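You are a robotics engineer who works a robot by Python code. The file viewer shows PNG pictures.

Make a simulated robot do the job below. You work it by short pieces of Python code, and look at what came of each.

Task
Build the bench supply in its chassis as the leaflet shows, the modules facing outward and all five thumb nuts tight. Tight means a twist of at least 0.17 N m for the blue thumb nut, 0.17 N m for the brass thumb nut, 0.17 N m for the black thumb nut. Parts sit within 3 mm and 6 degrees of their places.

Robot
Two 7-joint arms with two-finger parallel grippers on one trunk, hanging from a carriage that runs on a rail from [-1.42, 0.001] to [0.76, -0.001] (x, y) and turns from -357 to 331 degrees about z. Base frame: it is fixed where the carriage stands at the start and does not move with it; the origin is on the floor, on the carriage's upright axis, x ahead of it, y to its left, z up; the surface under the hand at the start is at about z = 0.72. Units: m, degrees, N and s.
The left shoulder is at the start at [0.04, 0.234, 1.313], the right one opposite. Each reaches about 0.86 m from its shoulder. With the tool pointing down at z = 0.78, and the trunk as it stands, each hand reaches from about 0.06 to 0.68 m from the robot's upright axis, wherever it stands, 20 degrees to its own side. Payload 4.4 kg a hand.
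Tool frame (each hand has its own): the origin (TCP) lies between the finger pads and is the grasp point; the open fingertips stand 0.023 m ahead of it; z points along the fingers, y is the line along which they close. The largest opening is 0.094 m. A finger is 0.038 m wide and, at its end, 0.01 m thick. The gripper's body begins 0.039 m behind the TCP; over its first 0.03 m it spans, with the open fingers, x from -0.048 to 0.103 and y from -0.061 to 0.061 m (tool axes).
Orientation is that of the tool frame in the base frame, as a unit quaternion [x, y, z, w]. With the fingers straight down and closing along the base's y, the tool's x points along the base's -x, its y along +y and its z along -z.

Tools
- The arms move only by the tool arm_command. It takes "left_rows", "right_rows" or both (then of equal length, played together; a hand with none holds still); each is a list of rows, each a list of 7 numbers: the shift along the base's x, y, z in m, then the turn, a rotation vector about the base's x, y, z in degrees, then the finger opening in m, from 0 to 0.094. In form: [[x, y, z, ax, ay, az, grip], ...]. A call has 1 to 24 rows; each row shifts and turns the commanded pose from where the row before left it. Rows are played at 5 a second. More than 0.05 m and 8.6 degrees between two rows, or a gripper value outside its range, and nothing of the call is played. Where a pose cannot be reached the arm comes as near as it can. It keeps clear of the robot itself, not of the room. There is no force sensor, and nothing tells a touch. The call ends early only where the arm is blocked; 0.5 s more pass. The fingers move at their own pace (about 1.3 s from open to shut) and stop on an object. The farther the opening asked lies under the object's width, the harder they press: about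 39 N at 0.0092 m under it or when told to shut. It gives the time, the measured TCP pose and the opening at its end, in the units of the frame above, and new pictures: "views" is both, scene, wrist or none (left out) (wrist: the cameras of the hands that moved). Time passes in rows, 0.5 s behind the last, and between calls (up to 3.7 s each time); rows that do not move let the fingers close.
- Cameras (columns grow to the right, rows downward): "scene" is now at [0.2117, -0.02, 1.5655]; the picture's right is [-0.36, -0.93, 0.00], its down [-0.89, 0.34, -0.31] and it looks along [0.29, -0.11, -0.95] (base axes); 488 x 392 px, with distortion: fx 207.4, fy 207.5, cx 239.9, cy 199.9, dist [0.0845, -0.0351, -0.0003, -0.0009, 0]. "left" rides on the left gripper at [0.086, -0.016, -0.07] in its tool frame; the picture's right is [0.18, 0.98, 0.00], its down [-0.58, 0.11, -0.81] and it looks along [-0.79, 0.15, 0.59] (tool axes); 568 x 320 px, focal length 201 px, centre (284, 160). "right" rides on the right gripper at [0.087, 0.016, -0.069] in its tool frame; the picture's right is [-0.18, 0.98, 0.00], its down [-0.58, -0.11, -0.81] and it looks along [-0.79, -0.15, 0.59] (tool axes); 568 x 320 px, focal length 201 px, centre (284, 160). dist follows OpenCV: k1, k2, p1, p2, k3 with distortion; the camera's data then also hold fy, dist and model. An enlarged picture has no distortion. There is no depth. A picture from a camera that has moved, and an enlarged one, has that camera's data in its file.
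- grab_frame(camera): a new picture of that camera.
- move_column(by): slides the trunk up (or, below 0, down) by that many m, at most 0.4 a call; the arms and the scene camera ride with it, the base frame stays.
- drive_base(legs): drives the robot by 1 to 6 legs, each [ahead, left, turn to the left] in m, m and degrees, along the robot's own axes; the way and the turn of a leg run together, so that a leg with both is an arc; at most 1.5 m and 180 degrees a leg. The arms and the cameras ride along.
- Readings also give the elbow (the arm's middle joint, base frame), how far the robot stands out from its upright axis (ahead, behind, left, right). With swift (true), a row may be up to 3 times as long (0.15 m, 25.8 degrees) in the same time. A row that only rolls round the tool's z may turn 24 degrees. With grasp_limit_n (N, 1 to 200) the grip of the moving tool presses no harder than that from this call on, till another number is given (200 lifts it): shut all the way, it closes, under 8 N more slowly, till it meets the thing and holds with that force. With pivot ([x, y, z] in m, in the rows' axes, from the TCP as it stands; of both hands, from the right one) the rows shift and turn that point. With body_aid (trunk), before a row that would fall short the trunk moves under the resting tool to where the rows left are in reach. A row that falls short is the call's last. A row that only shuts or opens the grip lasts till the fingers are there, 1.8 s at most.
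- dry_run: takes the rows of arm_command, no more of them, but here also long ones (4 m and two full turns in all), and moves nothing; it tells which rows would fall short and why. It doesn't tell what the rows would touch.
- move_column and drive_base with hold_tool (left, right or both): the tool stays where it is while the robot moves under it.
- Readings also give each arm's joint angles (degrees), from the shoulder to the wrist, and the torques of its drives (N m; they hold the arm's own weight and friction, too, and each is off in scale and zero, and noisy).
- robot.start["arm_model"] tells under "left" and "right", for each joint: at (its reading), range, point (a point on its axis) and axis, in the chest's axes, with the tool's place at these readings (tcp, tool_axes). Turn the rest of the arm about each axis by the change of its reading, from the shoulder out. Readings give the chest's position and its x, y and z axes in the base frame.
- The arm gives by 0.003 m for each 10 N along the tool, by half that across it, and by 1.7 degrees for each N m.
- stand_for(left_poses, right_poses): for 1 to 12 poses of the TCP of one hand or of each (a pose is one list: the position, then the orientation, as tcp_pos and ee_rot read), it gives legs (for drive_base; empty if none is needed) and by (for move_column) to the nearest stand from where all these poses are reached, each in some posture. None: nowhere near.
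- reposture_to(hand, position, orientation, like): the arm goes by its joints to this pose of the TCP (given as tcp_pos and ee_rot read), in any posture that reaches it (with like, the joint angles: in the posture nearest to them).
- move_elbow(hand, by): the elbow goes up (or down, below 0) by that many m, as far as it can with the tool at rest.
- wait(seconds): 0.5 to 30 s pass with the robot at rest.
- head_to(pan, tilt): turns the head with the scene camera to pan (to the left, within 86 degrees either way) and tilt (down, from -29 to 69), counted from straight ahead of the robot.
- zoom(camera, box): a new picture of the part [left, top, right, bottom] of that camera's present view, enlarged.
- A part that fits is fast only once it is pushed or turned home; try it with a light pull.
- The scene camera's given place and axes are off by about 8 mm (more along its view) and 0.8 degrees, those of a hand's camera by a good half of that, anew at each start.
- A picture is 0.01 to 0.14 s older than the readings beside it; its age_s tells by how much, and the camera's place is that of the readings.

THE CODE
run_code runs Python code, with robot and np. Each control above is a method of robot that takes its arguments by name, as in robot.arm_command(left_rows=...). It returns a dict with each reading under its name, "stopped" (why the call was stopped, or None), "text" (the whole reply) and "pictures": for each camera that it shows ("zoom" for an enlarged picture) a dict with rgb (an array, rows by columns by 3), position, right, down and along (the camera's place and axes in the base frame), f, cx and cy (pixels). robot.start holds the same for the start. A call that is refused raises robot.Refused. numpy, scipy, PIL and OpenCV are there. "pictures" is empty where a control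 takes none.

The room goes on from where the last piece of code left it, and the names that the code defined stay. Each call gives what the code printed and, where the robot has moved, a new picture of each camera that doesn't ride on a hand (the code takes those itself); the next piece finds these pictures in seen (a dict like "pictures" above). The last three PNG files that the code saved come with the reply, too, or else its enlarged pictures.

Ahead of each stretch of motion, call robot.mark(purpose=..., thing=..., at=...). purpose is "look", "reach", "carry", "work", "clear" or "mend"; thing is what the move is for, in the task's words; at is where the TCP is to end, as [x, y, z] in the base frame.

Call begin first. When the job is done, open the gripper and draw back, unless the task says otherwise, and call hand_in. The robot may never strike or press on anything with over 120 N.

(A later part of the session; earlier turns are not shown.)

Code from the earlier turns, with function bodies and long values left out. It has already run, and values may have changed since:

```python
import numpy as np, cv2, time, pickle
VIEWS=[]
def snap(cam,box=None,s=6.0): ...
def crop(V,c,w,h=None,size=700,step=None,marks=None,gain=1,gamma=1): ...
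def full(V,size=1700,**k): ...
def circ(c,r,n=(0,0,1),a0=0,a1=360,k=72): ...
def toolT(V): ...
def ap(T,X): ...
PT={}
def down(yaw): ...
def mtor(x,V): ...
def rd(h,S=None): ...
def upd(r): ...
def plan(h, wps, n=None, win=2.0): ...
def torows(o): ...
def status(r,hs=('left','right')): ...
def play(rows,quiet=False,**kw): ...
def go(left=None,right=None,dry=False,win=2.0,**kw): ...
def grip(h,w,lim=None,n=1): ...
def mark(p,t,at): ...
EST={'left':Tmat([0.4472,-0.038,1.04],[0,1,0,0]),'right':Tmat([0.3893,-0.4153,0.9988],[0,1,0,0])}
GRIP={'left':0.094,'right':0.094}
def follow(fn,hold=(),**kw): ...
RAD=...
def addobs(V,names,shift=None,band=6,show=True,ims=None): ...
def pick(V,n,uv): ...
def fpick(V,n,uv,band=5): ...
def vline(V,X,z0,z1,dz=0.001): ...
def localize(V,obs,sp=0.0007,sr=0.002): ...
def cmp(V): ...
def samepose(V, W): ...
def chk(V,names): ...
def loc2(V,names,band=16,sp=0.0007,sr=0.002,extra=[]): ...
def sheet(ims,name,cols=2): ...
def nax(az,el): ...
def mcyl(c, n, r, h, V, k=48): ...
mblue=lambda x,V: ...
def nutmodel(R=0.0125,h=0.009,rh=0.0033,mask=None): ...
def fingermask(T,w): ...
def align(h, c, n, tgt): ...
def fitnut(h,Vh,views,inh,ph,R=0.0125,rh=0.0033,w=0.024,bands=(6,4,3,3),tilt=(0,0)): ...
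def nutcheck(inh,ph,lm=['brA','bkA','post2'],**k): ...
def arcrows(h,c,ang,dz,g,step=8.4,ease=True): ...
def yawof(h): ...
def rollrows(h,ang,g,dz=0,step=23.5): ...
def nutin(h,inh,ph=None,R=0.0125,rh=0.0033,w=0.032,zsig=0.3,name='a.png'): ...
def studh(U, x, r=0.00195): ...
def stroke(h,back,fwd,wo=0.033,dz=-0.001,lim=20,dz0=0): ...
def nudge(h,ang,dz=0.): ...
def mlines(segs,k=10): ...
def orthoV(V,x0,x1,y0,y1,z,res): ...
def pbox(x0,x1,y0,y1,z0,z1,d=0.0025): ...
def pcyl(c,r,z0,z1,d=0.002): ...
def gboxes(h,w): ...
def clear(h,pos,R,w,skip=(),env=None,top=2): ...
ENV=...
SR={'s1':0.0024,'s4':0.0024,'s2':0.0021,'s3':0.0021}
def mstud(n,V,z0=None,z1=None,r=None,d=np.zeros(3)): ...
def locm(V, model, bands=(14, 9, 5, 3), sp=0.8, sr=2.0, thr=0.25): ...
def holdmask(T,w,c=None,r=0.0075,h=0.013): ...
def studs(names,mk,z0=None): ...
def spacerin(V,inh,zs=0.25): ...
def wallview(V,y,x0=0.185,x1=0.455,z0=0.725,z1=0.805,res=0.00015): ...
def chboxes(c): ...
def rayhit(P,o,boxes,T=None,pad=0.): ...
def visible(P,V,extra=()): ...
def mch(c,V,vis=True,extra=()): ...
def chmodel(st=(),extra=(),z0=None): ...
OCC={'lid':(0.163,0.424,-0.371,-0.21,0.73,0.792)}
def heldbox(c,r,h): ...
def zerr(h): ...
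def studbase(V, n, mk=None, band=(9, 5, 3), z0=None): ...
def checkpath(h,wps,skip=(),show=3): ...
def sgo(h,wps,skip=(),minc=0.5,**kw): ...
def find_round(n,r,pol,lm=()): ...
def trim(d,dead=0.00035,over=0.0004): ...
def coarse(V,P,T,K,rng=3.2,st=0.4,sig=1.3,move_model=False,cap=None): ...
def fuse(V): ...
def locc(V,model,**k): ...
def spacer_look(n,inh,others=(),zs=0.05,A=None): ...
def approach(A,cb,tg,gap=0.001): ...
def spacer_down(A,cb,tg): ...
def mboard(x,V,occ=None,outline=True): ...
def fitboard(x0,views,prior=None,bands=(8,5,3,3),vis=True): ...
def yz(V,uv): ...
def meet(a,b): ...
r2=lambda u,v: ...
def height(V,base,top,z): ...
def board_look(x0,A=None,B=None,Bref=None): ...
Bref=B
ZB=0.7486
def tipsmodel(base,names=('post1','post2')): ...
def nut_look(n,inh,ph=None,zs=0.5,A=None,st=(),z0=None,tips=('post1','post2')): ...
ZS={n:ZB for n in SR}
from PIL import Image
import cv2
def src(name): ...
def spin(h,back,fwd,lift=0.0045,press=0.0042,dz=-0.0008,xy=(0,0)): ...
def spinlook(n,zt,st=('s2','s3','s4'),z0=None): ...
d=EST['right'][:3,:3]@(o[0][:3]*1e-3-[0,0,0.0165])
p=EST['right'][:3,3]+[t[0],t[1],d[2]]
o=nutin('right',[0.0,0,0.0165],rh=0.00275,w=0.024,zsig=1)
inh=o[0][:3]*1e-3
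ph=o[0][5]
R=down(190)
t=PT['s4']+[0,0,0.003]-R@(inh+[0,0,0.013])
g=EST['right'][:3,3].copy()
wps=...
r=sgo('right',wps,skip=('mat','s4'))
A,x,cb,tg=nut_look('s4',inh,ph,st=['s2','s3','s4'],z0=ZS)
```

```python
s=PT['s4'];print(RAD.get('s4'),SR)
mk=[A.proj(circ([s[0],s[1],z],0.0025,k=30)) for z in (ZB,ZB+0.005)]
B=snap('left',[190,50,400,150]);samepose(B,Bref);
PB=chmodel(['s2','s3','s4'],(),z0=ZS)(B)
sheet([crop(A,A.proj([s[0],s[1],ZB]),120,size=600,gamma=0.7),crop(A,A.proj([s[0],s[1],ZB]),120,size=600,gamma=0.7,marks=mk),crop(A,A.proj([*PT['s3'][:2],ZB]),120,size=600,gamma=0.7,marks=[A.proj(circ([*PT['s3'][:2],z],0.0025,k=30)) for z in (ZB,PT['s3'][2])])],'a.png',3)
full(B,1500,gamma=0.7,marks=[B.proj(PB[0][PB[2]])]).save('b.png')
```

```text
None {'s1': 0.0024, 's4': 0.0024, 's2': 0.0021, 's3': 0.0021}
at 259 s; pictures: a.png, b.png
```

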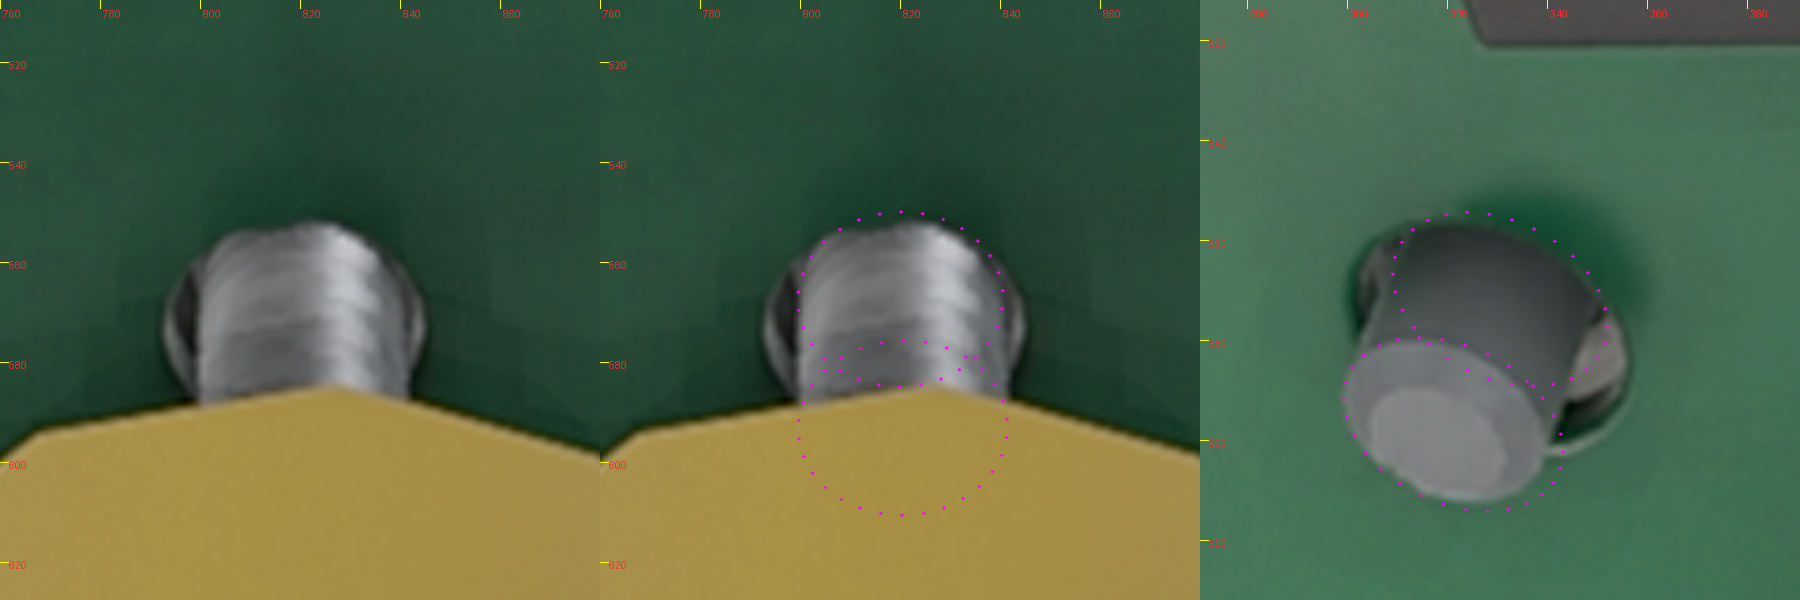

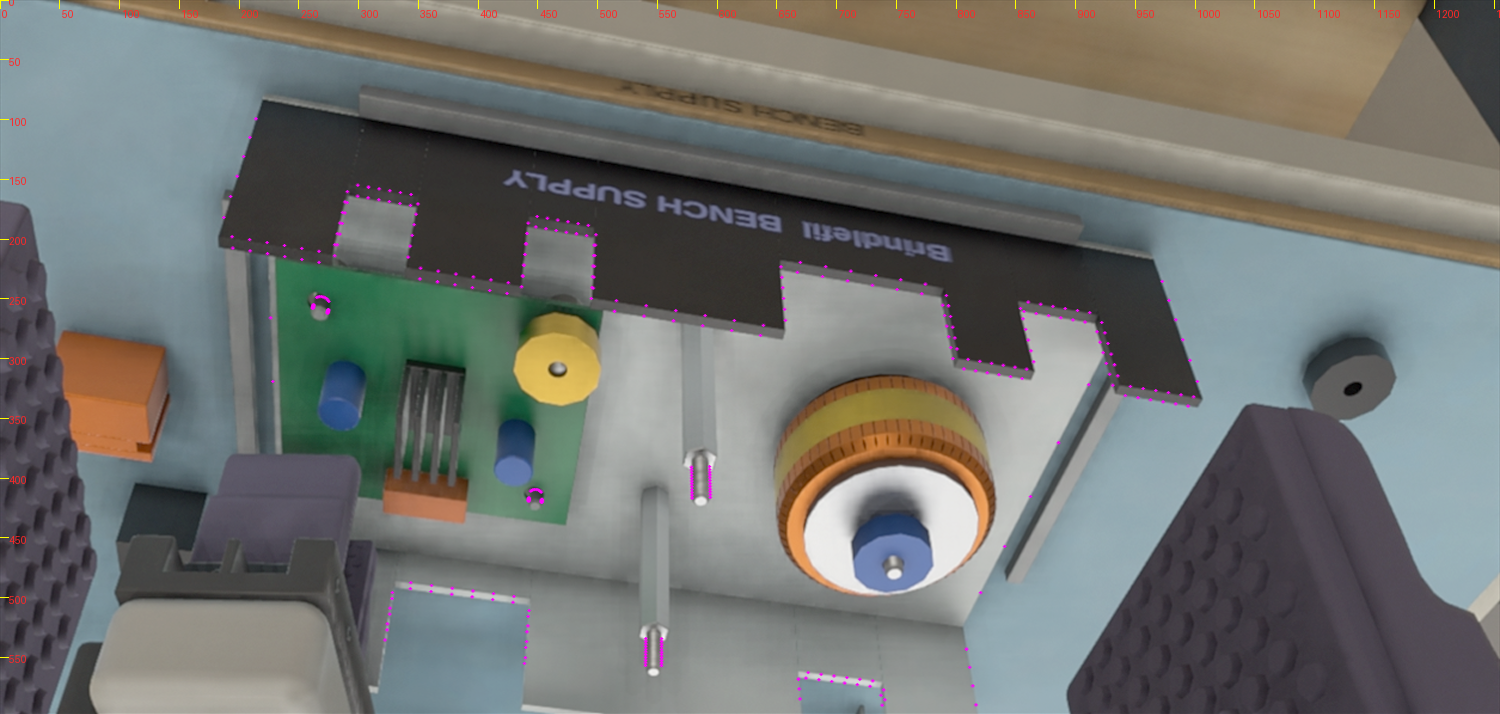

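```python
r=approach(A,cb,tg,gap=0.0012)
A,x,cb,tg=nut_look('s4',inh,ph,st=['s2','s3','s4'],z0=ZS)
```

```text
t=259.2 stopped: None
  right [ 0.211  -0.1104  0.7915] d(mm) [ 1.4  0.1 -0.1] d(deg) [-0.1 -0.4 -0.4] w 0.0231 q [  27.   30. -107.  102.   19.  -67.  -92.] tq [5.79, 1.85, 1.94, 7.28, -0.2, -0.27, 0.15] elb [ 0.24 -0.4   1.11]
in hand [ 0.92  0.14 17.05] tilt [ 0.2 -0.2] phase 14.0 res 0.16
locm 124 [-1.03  0.1   0.1   0.35  3.1   3.39] n 62 med 0.37
view 124 right [ 0.2096 -0.111   0.7915] -EST mm [-0.  -0.5 -0. ] deg [ 0.02 -0.17 -0.17]
foot [ 0.2106 -0.1109  0.7615] target [ 0.211  -0.1106  0.7603] off mm [ 0.39  0.25 -1.21]
at 259 s; pictures: scene, a.png
```

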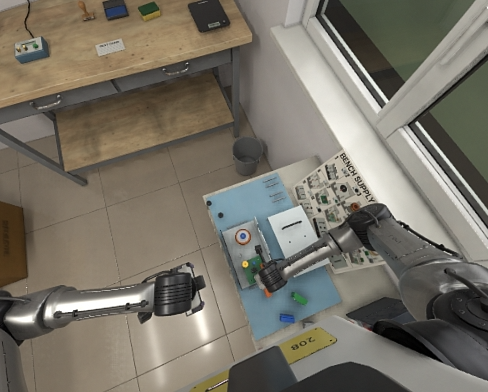

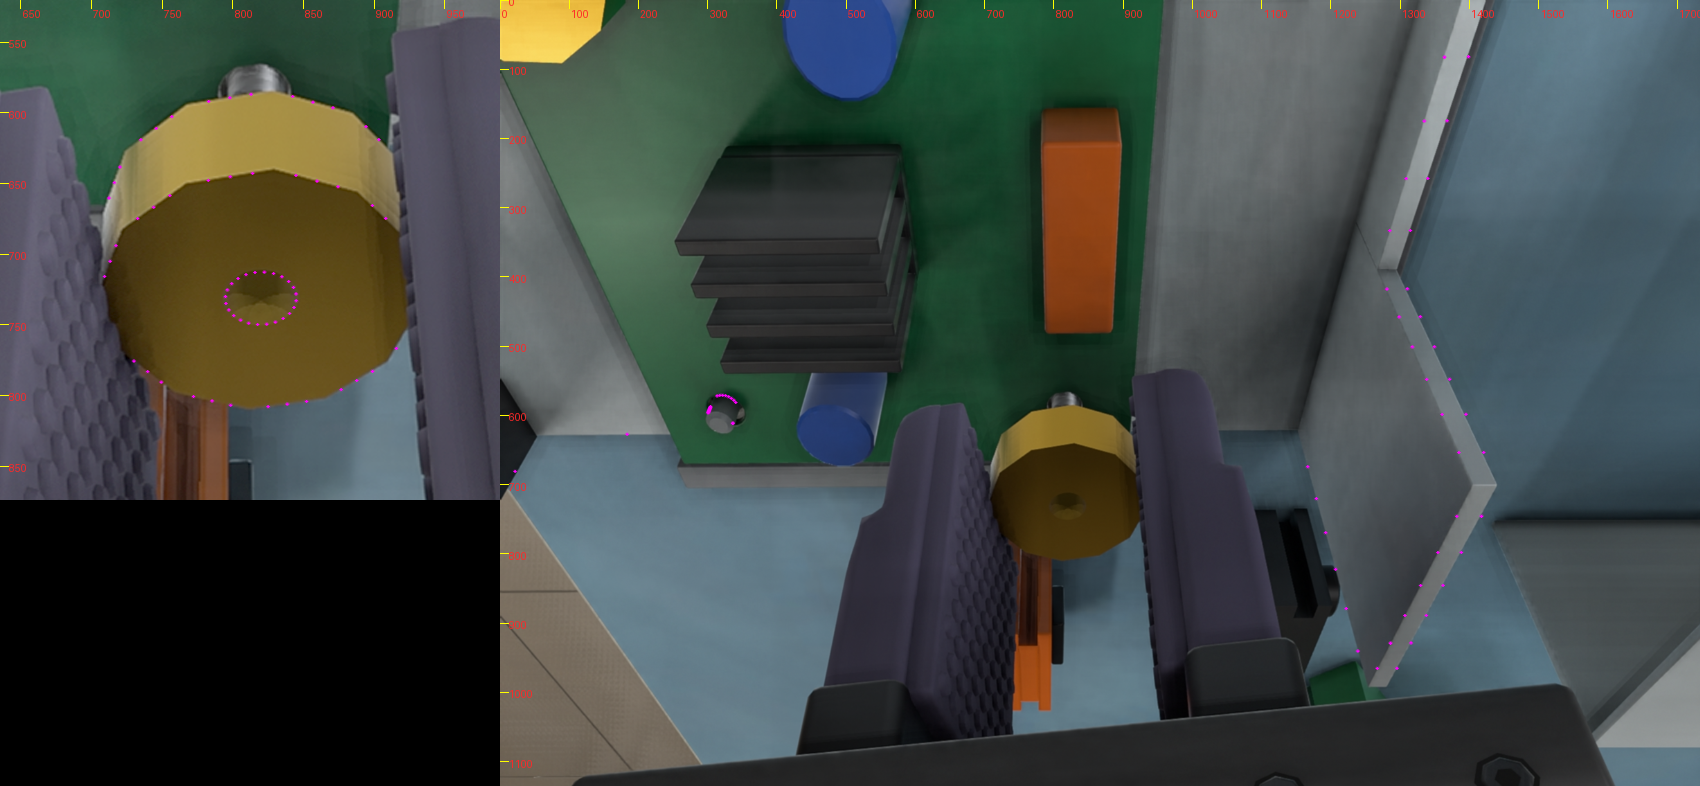

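```python
r=play({'right':[[0.0001,0.0001,-0.002,0,0,0,0],[0,0,-0.0022,0,0,0,0]]});print('zerr',zerr('right'))
if zerr('right')<1.6:
    mark('work','brass thumb nut',[0.21,-0.1107,0.7825])
    r=play({'right':[[0,0,-0.003,0,0,0,0],[0,0,-0.0025,0,0,0,0],[0,0,-0.001,0,0,0,0]]});print('zerr',zerr('right'))
    cn=ap(EST['right'],inh)
    r=play({'right':arcrows('right',cn,-24,0.0,0.0)});print('zerr',zerr('right'))
A,x,cb,tg=nut_look('s4',inh,ph,st=['s2','s3'],z0=ZS)
```

```text
t=260.0 stopped: None
  right [ 0.2118 -0.1101  0.7868] d(mm) [ 2.1  0.3 -0.6] d(deg) [-0.1 -0.4 -0.4] w 0.0231 q [  27.   30. -107.  101.   19.  -67.  -92.] tq [6.66, 2.0, 1.98, 7.31, -0.19, -0.22, 0.1] elb [ 0.24 -0.4   1.11]
zerr -0.5754014119981887
t=260.8 stopped: None
  right [ 0.2111 -0.1107  0.7831] d(mm) [ 1.4 -0.3  2.2] d(deg) [-0.1 -0.4 -0.4] w 0.0228 q [  27.   30. -107.  100.   19.  -66.  -92.] tq [5.71, 0.77, 2.07, 6.23, -0.31, 0.29, 0.05] elb [ 0.24 -0.39  1.1 ]
zerr 2.224598588001725
t=262.0 stopped: None
  right [ 0.2111 -0.1105  0.783 ] d(mm) [ 1.3 -0.5  2.1] d(deg) [-0.3 -0.2 -0. ] w 0.0228 q [ 21.  31. -99. 100.  17. -68. -74.] tq [5.66, 1.76, 2.32, 7.03, -0.28, 0.05, 0.11] elb [ 0.21 -0.4   1.09]
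zerr 2.124598588001736
in hand [ 0.73  0.12 17.08] tilt [ 0.1 -0.1] phase 16.3 res 0.17
locm 125 [-2.29 -0.38  0.44  2.27  4.37 -1.48] n 81 med 1.0
view 125 right [ 0.2101 -0.1107  0.7819] -EST mm [ 0.3 -0.7  1. ] deg [ 0.02  0.05 -0.07]
foot [ 0.2107 -0.111   0.7518] target [ 0.211  -0.1106  0.7603] off mm [0.31 0.36 8.45]
at 262 s; pictures: scene, a.png
```

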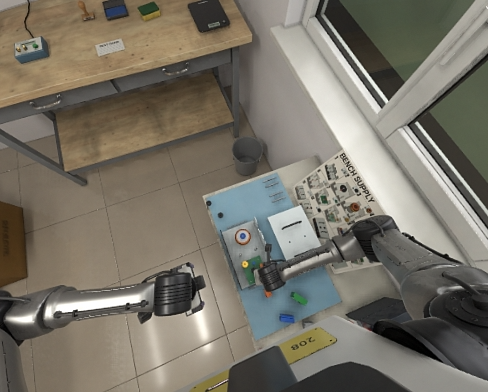

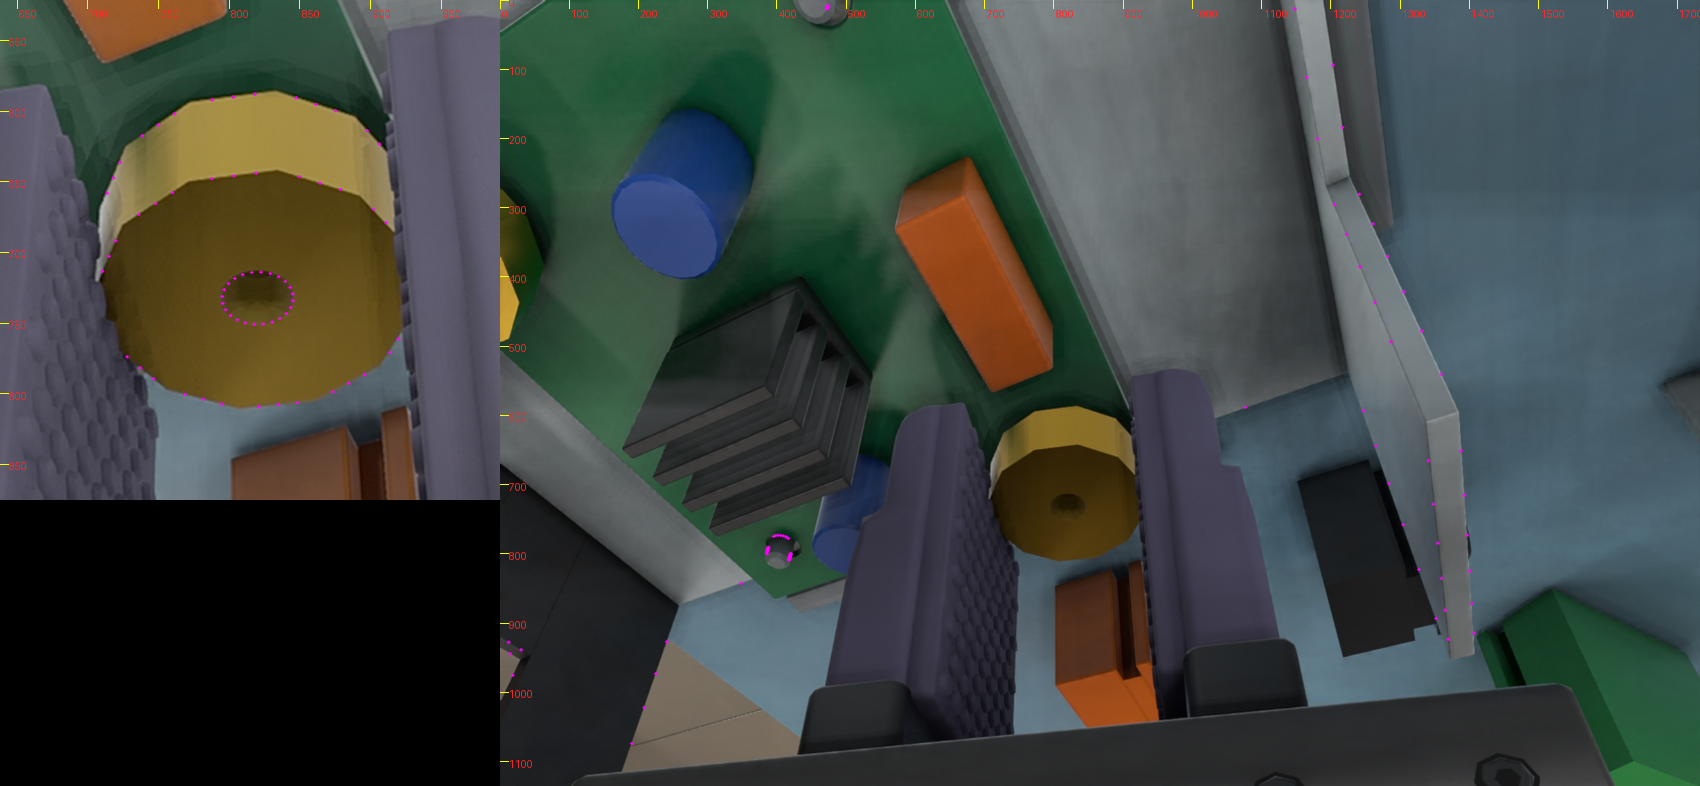

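```python
s=PT['s4'];EST['right'][:2,3]=toolT(A)[:2,3];p=EST['right'][:3,3].copy()
print(min(clear('right',np.array([s[0],s[1],0.785]),down(yw),0.0,skip=('s4',))[0] for yw in range(-120,260,10)))
mark('work','brass thumb nut',[s[0],s[1],0.788])
d=np.array([s[0],s[1],0.7925])-p;t=trim(d[:2])
r=play({'right':[[0,0,0,0,0,0,0.028],[0,0,d[2]*0.5,0,0,0,0.028],[t[0],t[1],d[2]*0.5,0,0,0,0.028],[0,0,0,0,0,0,0.0],[0,0,-0.004,0,0,0,0],[0,0,-0.003,0,0,0,0]]});print('zerr',zerr('right'))
rows=rollrows('right',-(yawof('right')%360+115),0.0,dz=-0.0006);q=robot.dry_run(right_rows=rows)['text'];print(q[:300])
assert 'every row' in q
r=play({'right':rows});print('zerr',zerr('right'))
A,B,mk=spinlook('s4',0.7647,st=('s2','s3'))
sheet([crop(A,(860,640),360,size=500,gamma=0.7,marks=mk),full(A,1000,marks=[A.proj(A.fitpts)])],'a.png',2)
```

```text
(2.6, 'conn', 'tip+1')
t=265.5 stopped: None
  right [ 0.2135 -0.1101  0.7877] d(mm) [2.9 0.6 2.2] d(deg) [-0.3 -0.2 -0. ] w 0.0 q [ 21.  31. -99. 101.  17. -69. -74.] tq [4.78, 2.84, 1.5, 5.53, -0.11, -0.25, 0.05] elb [ 0.21 -0.4   1.1 ]
zerr 2.1999999999999797
every row is in reach
t=268.5 stopped: None
  right [ 0.2121 -0.1114  0.7873] d(mm) [ 1.5 -0.7  2.4] d(deg) [ 0.  -0.3 -0.3] w 0.0 q [-33.  -9. -12. 101. -14. -70. 125.] tq [-4.04, -3.88, -3.38, 5.67, 0.33, -0.18, 0.11] elb [-0.08 -0.17  1.09]
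zerr 2.4000000000000687
locm 126 [-1.04 -0.72 -0.53  0.89  1.24 -2.75] n 68 med 0.3
view 126 right [ 0.2115 -0.1126  0.7867] -EST mm [ 0.8 -1.9  1.8] deg [-0.09 -0.15 -0.58]
at 268 s; pictures: scene, a.png
```

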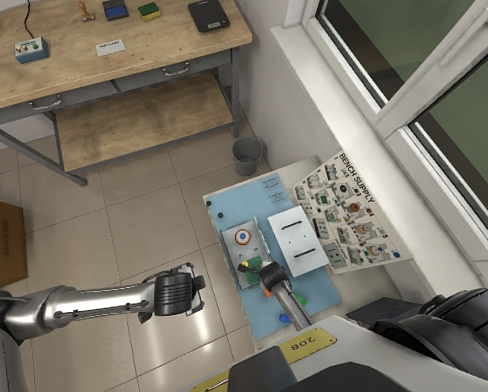

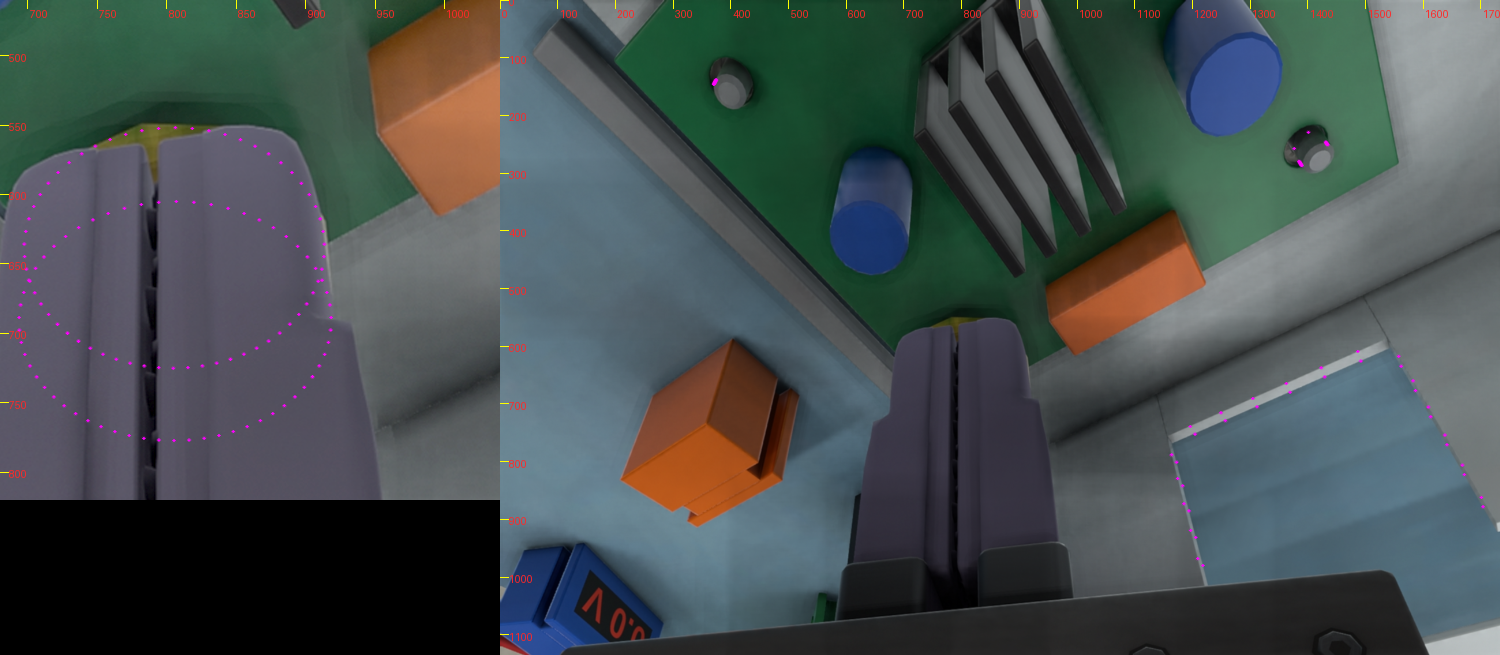

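```python
for i in range(3):
    r=spin('right',360,360,lift=0.0055,press=0.0053,xy=(-0.0003,0.001) if i==0 else (0,0))
    A,B,mk=spinlook('s4',0.7639-0.0008*i,st=('s2','s3'))
sheet([crop(A,(860,640),360,size=500,gamma=0.7,marks=mk),full(A,1000,marks=[A.proj(A.fitpts)])],'a.png',2)
```

```text
t=276.4 stopped: None
  right [ 0.2112 -0.1107  0.7865] d(mm) [ 0.9 -1.   2.2] d(deg) [ 0.  -0.  -0.3] w 0.0 q [-33.  -9. -12. 101. -14. -70. 126.] tq [-5.46, -3.59, -3.66, 5.31, 0.26, -0.4, 0.16] elb [-0.08 -0.17  1.09]
zerr lifted 0.1 pressed 2.2
locm 128 [-3.55 -0.01  0.74  1.54  0.58  6.52] n 85 med 0.6
view 128 right [ 0.2105 -0.1117  0.7866] -EST mm [ 0.1 -1.9  2.3] deg [-0.02 -0.08  0.04]
t=284.6 stopped: None
  right [ 0.2128 -0.1091  0.7857] d(mm) [2.5 0.6 2. ] d(deg) [-0.1 -0.5 -0.7] w 0.0 q [-33.  -8. -12. 101. -14. -70. 126.] tq [-5.38, -4.35, -3.6, 4.38, 0.44, -0.44, 0.15] elb [-0.08 -0.17  1.09]
zerr lifted -0.5 pressed 2.0
locm 130 [-2.6   0.45  0.21  0.65  2.77  5.26] n 82 med 0.58
view 130 right [ 0.211  -0.1116  0.786 ] -EST mm [ 0.7 -1.9  2.3] deg [-0.02 -0.24 -0.27]
t=292.9 stopped: None
  right [ 0.2113 -0.1099  0.7852] d(mm) [ 1.  -0.2  2.1] d(deg) [ 0.  -0.  -0.3] w 0.0 q [-32.  -8. -13. 101. -14. -71. 127.] tq [-3.55, -4.61, -3.38, 5.54, 0.29, 0.42, 0.13] elb [-0.08 -0.17  1.09]
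zerr lifted 0.2 pressed 2.1
locm 132 [-1.23 -0.45  1.14 -0.25 -0.28 -1.5 ] n 64 med 0.27
view 132 right [ 0.2112 -0.1114  0.7846] -EST mm [ 0.9 -1.7  1.5] deg [-0.01  0.   -0.48]
at 293 s; pictures: scene, a.png
```

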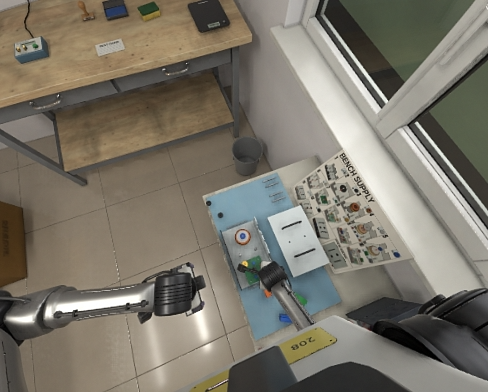

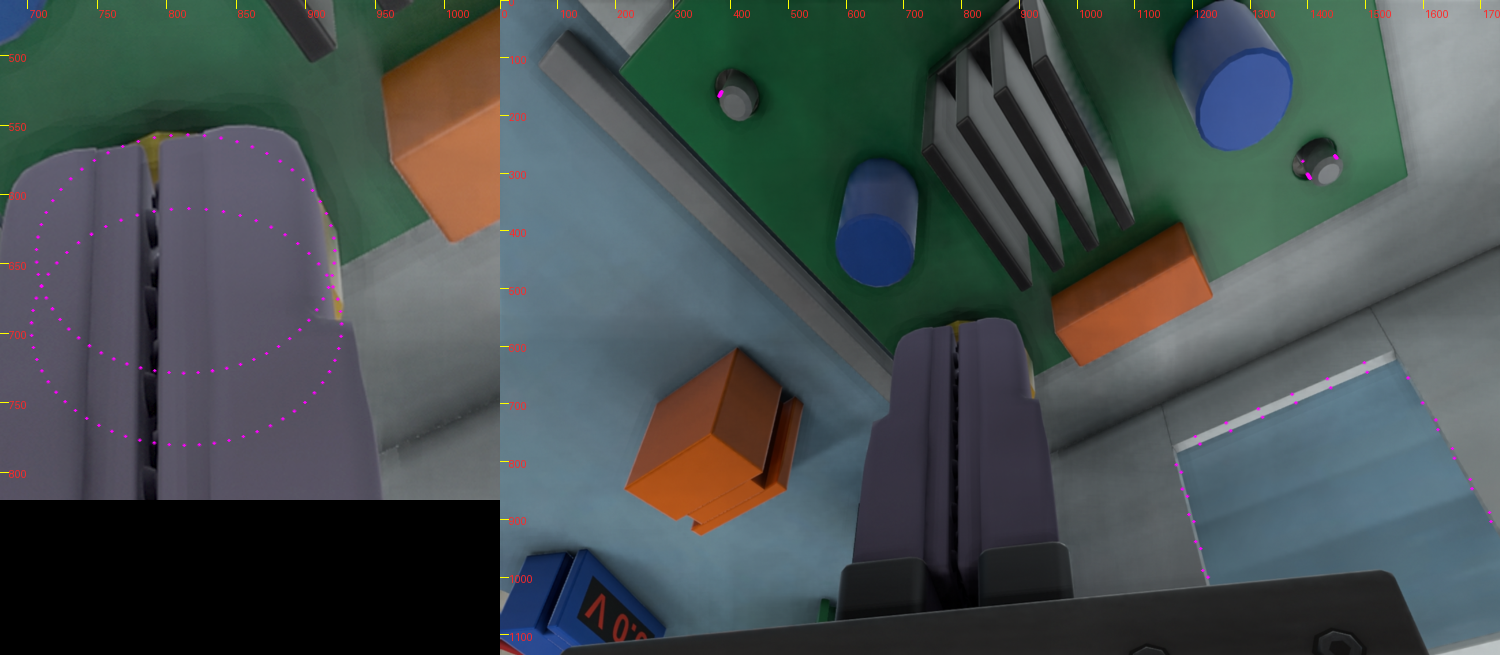

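```python
r=spin('right',320,197,lift=0.0055,press=0.006,dz=-0.0003);print(yawof('right'))
```

```text
t=299.4 stopped: None
  right [ 0.2115 -0.1075  0.7851] d(mm) [1.2 2.2 2.8] d(deg) [0.2 0.  0.1] w 0.0 q [-13.  23. -53. 101.   4. -75.  47.] tq [-0.83, 4.01, -0.08, 3.91, -0.29, -0.4, 0.17] elb [ 0.03 -0.36  1.06]
zerr lifted -1.4 pressed 2.8
8.000000000000256
at 299 s; pictures: scene
```

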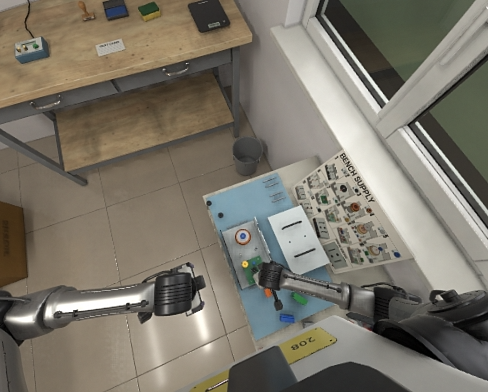

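```python
r=play({'right':[[0,0,0.006,0,0,0,0.],[0,0,0,0,0,0,0.029]]})
A=snap('right',[150,0,440,190]);locc(A,tipsmodel(chmodel(['s2','s3'],(),z0=ZS)));cmp(A)
g=np.linalg.inv(toolT(A))@np.array([s[0],s[1],0.762,1]);print(g)
o=nutin('right',g[:3],rh=0.00275,w=0.029,zsig=1.0)
print(ap(toolT(A),o[0][:3]*1e-3))
sheet([o[-1],full(A,1200,marks=[A.proj(A.fitpts)])],'a.png')
```

```text
t=300.5 stopped: None
  right [ 0.2113 -0.1089  0.7862] d(mm) [ 1.   0.8 -2.1] d(deg) [ 0.2  0.  -0.4] w 0.0289 q [-13.  23. -52. 101.   4. -75.  47.] tq [0.63, 0.74, -0.37, 7.64, -0.06, -0.22, 0.06] elb [ 0.03 -0.36  1.06]
locm 134 [-0.63 -0.44  0.46  3.89 -0.63  8.19] n 93 med 0.58
view 134 right [ 0.2111 -0.1106  0.7865] -EST mm [ 0.8 -0.9 -1.8] deg [ 0.53 -0.04  0.09]
[ 0.0001 -0.0003  0.0245  1.    ]
in hand [ 0.48 -0.77 24.59] phase 12.4 res 0.26
[ 0.2108 -0.1112  0.7619]
at 301 s; pictures: scene, a.png
```

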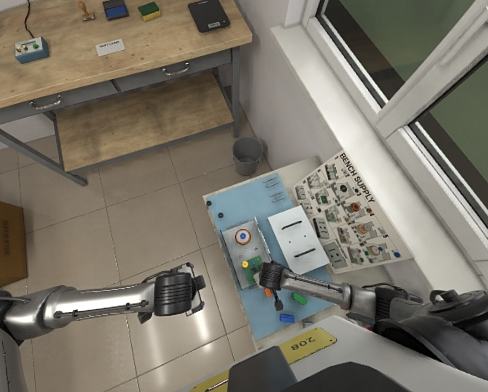

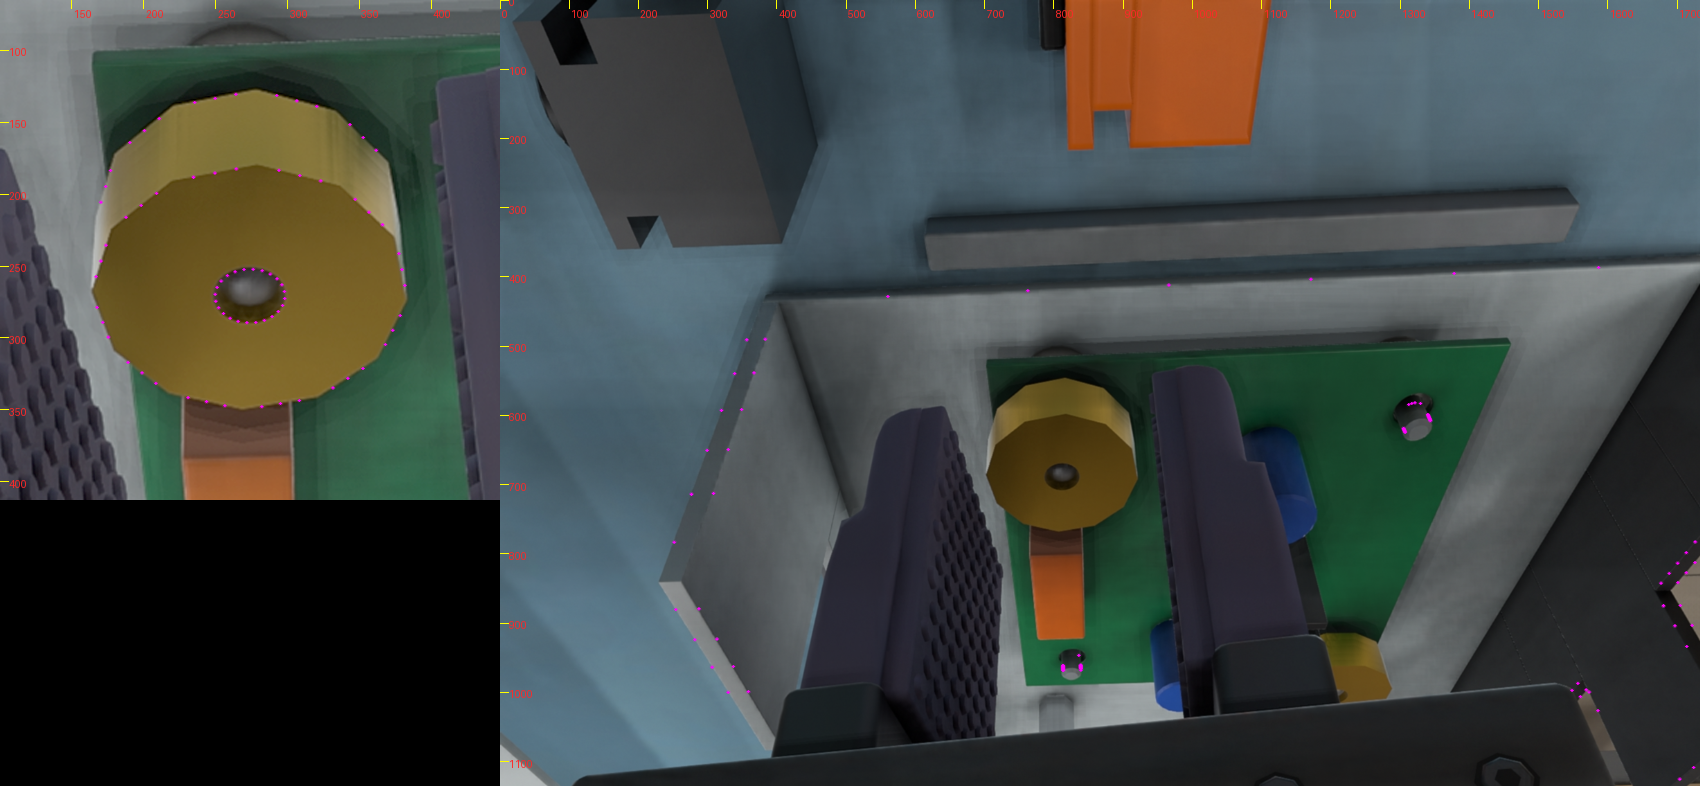

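```python
mark('work','brass thumb nut',[s[0],s[1],0.7785])
r=play({'right':[[-0.0001,-0.0002,-0.004,0,0,-1,0.029],[-0.0001,-0.0002,-0.0038,0,0,0,0.029],[0,0,0,0,0,0,0.0]]},grasp_limit_n=32)
o=nutin('right',[0.0003,0,0.0168],rh=0.00275,w=0.024,zsig=1.0)
for i in range(4):
    r=nudge('right',6)
    o=nutin('right',[0.0003,0,0.0168],rh=0.00275,w=0.024,zsig=1.0)
    if r['right_joint torques'][6]>0.37:break
o[-1].save('a.png');print(yawof('right'))
```

```text
t=302.1 stopped: None
  right [ 0.2126 -0.1094  0.7802] d(mm) [ 2.5  0.7 -0.3] d(deg) [-0.   0.1 -0.1] w 0.023 q [-13.  23. -52. 100.   3. -74.  47.] tq [0.59, 0.17, -0.59, 8.67, 0.14, 0.2, 0.07] elb [ 0.04 -0.36  1.06]
in hand [ 0.56  0.17 17.27] phase 11.7 res 0.24
t=302.7 stopped: None
  right [ 0.2126 -0.1094  0.7801] d(mm) [ 2.5  0.7 -0.4] d(deg) [0.1 0.  0.1] w 0.023 q [-14.  22. -51. 100.   3. -74.  52.] tq [0.47, -0.77, 0.05, 8.31, -0.05, 0.14, 0.2] elb [ 0.03 -0.36  1.06]
in hand [ 0.57  0.17 17.27] phase 11.6 res 0.24
t=303.2 stopped: None
  right [ 0.2126 -0.1094  0.7801] d(mm) [ 2.5  0.7 -0.4] d(deg) [0.1 0.1 0.1] w 0.023 q [-15.  21. -49. 100.   2. -74.  56.] tq [-0.14, -0.41, -0.32, 8.47, 0.03, 0.04, 0.23] elb [ 0.02 -0.35  1.06]
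in hand [ 0.54  0.17 17.3 ] phase 11.8 res 0.26
t=303.7 stopped: None
  right [ 0.2126 -0.1093  0.7801] d(mm) [ 2.5  0.8 -0.4] d(deg) [ 0.  -0.   0.4] w 0.023 q [-16.  20. -47. 100.   1. -74.  60.] tq [-0.34, -1.03, -0.48, 8.2, 0.0, -0.02, 0.31] elb [ 0.01 -0.34  1.06]
in hand [ 0.54  0.16 17.31] phase 11.7 res 0.29
t=304.2 stopped: None
  right [ 0.2126 -0.1093  0.7801] d(mm) [ 2.5  0.8 -0.4] d(deg) [0.1 0.1 0.3] w 0.023 q [-18.  19. -44. 100.   0. -74.  64.] tq [-0.46, -1.36, -0.57, 8.97, -0.01, 0.38, 0.43] elb [ 0.01 -0.33  1.06]
in hand [ 0.55  0.16 17.3 ] phase 11.7 res 0.21
-16.999999999999698
at 304 s; pictures: scene, a.png
```

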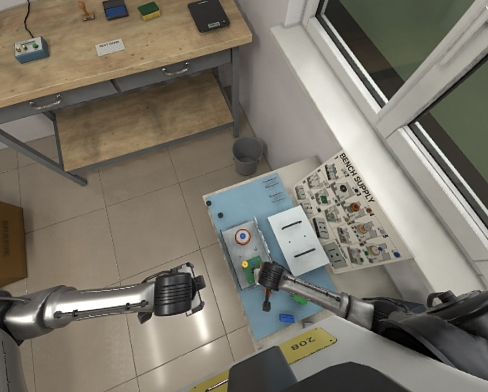

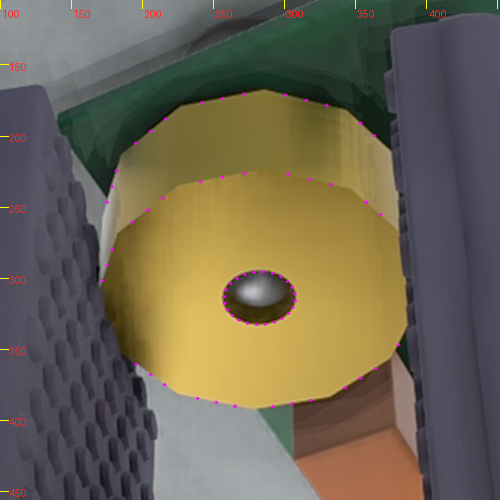

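```python
ENV['s4']=pcyl(PT['s4'],0.0125,ZB,0.762);OCC['brB']=(PT['s4'][0]-0.013,PT['s4'][0]+0.013,PT['s4'][1]-0.013,PT['s4'][1]+0.013,ZB,0.7625)
S3=snap('scene',[190,140,425,365]);full(S3,1600).save('a.png')
for V in VIEWS:
    if V.cam!='scene':
        T=toolT(V);x=T[:3,0]
        if V.im.shape[1]>1700 and V.im.shape[0]>1100:print(V.id,V.cam,np.round(T[:3,3],3),round(np.degrees(np.arctan2(-x[1],-x[0]))),V.im.shape[:2],getattr(V,'dp',None) is not None,end=' | ')
```

```text
0 left [ 0.448 -0.038  1.04 ] 0 (1285, 3394) True | 1 right [ 0.389 -0.416  0.999] 0 (1285, 3394) True | 4 right [ 0.455 -0.3    0.86 ] 90 (1285, 3394) True | 5 left [0.219 0.125 0.93 ] -90 (1285, 3394) True | 7 right [ 0.589 -0.301  0.861] 90 (1285, 3394) True | 28 right [ 0.663 -0.047  0.78 ] -5 (1136, 1853) True | 58 right [ 0.219 -0.05   0.781] 0 (1136, 1853) True | 79 right [ 0.094 -0.313  0.805] 148 (1136, 1733) True | 80 right [ 0.242 -0.077  0.804] 180 (1136, 1733) True | 83 right [ 0.242 -0.077  0.801] -180 (1136, 1733) True | 85 right [ 0.241 -0.077  0.796] -180 (1136, 1733) True | 87 right [ 0.24  -0.076  0.786] -180 (1136, 1733) True | 91 right [ 0.281 -0.047  0.794] -135 (1136, 1733) True | 93 right [ 0.28  -0.05   0.792] -135 (1136, 1733) True | 94 right [ 0.28  -0.049  0.782] -135 (1136, 1733) True | 95 right [ 0.28  -0.049  0.782] -135 (1136, 1733) True | 96 right [ 0.281 -0.051  0.782] 170 (1136, 1733) True | 97 right [ 0.28  -0.051  0.788] 170 (1136, 1733) True | 99 right [ 0.279 -0.051  0.788] -115 (1136, 1733) True | 101 right [ 0.279 -0.052  0.787] -115 (1136, 1733) True | 103 right [ 0.279 -0.05   0.786] -115 (1136, 1733) True | 105 right [ 0.279 -0.05   0.785] -115 (1136, 1733) True | 107 right [ 0.279 -0.051  0.785] -115 (1136, 1733) True | 109 right [ 0.279 -0.051  0.785] -70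 (1136, 1733) True | 115 right [ 0.279 -0.05   0.777] -91 (1285, 1734) True | 122 right [ 0.209 -0.11   0.793] -170 (1136, 1733) True | 124 right [ 0.21  -0.111  0.792] -170 (1136, 1733) True | 125 right [ 0.21  -0.111  0.782] 166 (1136, 1733) True | 126 right [ 0.211 -0.113  0.787] -116 (1136, 1733) True | 128 right [ 0.21  -0.112  0.787] -115 (1136, 1733) True | 130 right [ 0.211 -0.112  0.786] -115 (1136, 1733) True | 132 right [ 0.211 -0.111  0.785] -115 (1136, 1733) True | 134 right [ 0.211 -0.111  0.786] 8 (1136, 1733) True |
at 304 s; pictures: a.png
```

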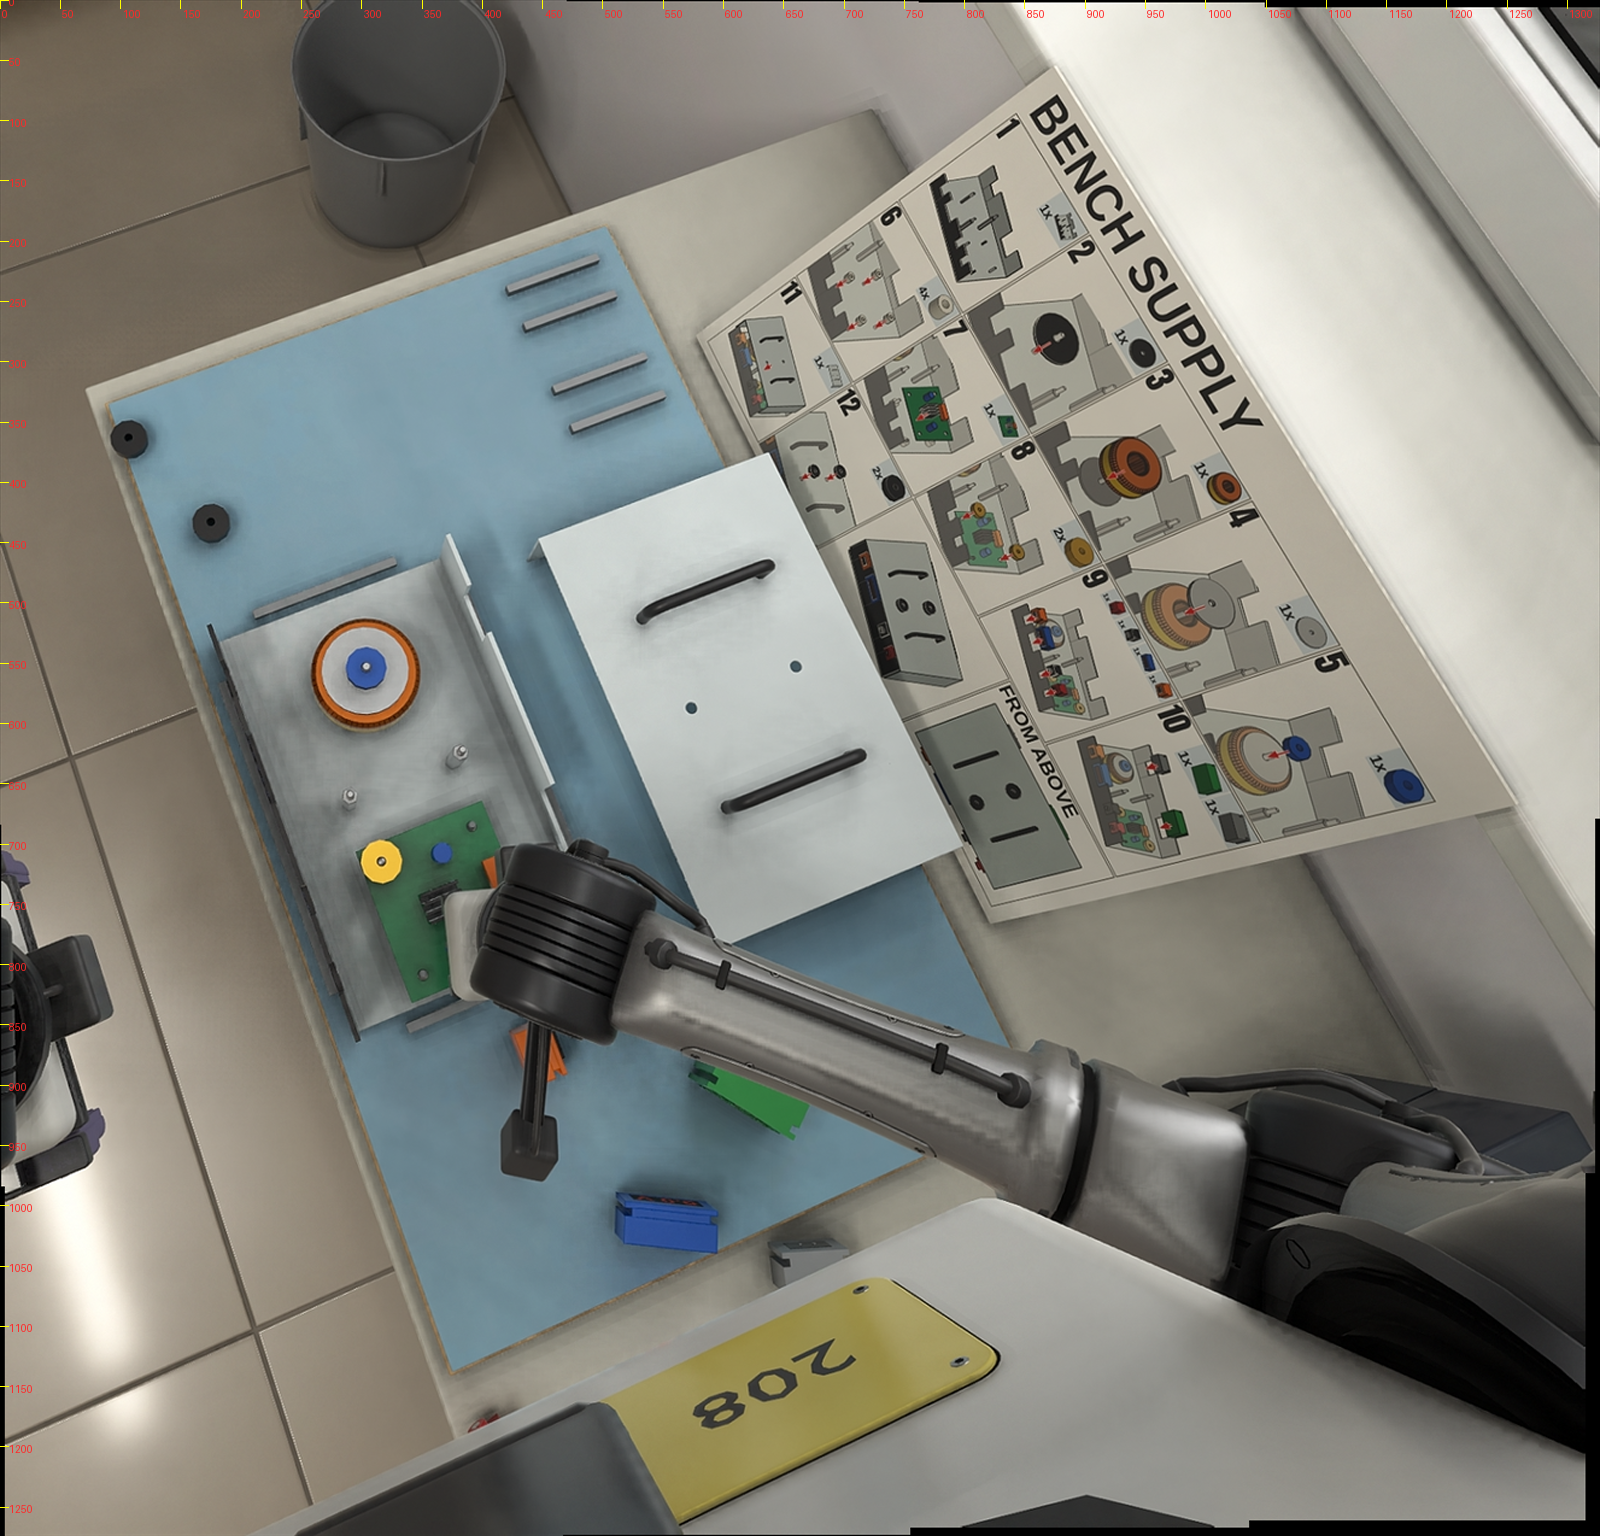

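```python
k=S3.im.shape[1]/1600
src_=np.float32([[1057,67],[1517,805],[995,922],[698,333]])*k
Hh=cv2.getPerspectiveTransform(src_,np.float32([[0,0],[4200,0],[4200,3000],[0,3000]]))
Lf=cv2.warpPerspective(S3.im,Hh,(4200,3000),flags=cv2.INTER_CUBIC)
Image.fromarray(Lf[1200:3000,1700:4200]).resize((1875,1350),Image.LANCZOS).save('a.png')
for V in VIEWS:
    if V.cam=='scene':print(V.id,np.round(V.p0,3),V.im.shape)
full(VIEWS[5],1900).save('b.png');full(VIEWS[0],1900).save('c.png')
```

```text
2 [ 0.212 -0.02   1.566] (1443, 1357, 3)
6 [ 0.212 -0.02   1.565] (1443, 1357, 3)
77 [ 0.267 -0.02   1.565] (1108, 1028, 3)
78 [ 0.267 -0.02   1.565] (1497, 1167, 3)
141 [ 0.267 -0.02   1.665] (1274, 1327, 3)
at 304 s; pictures: a.png, b.png, c.png
```

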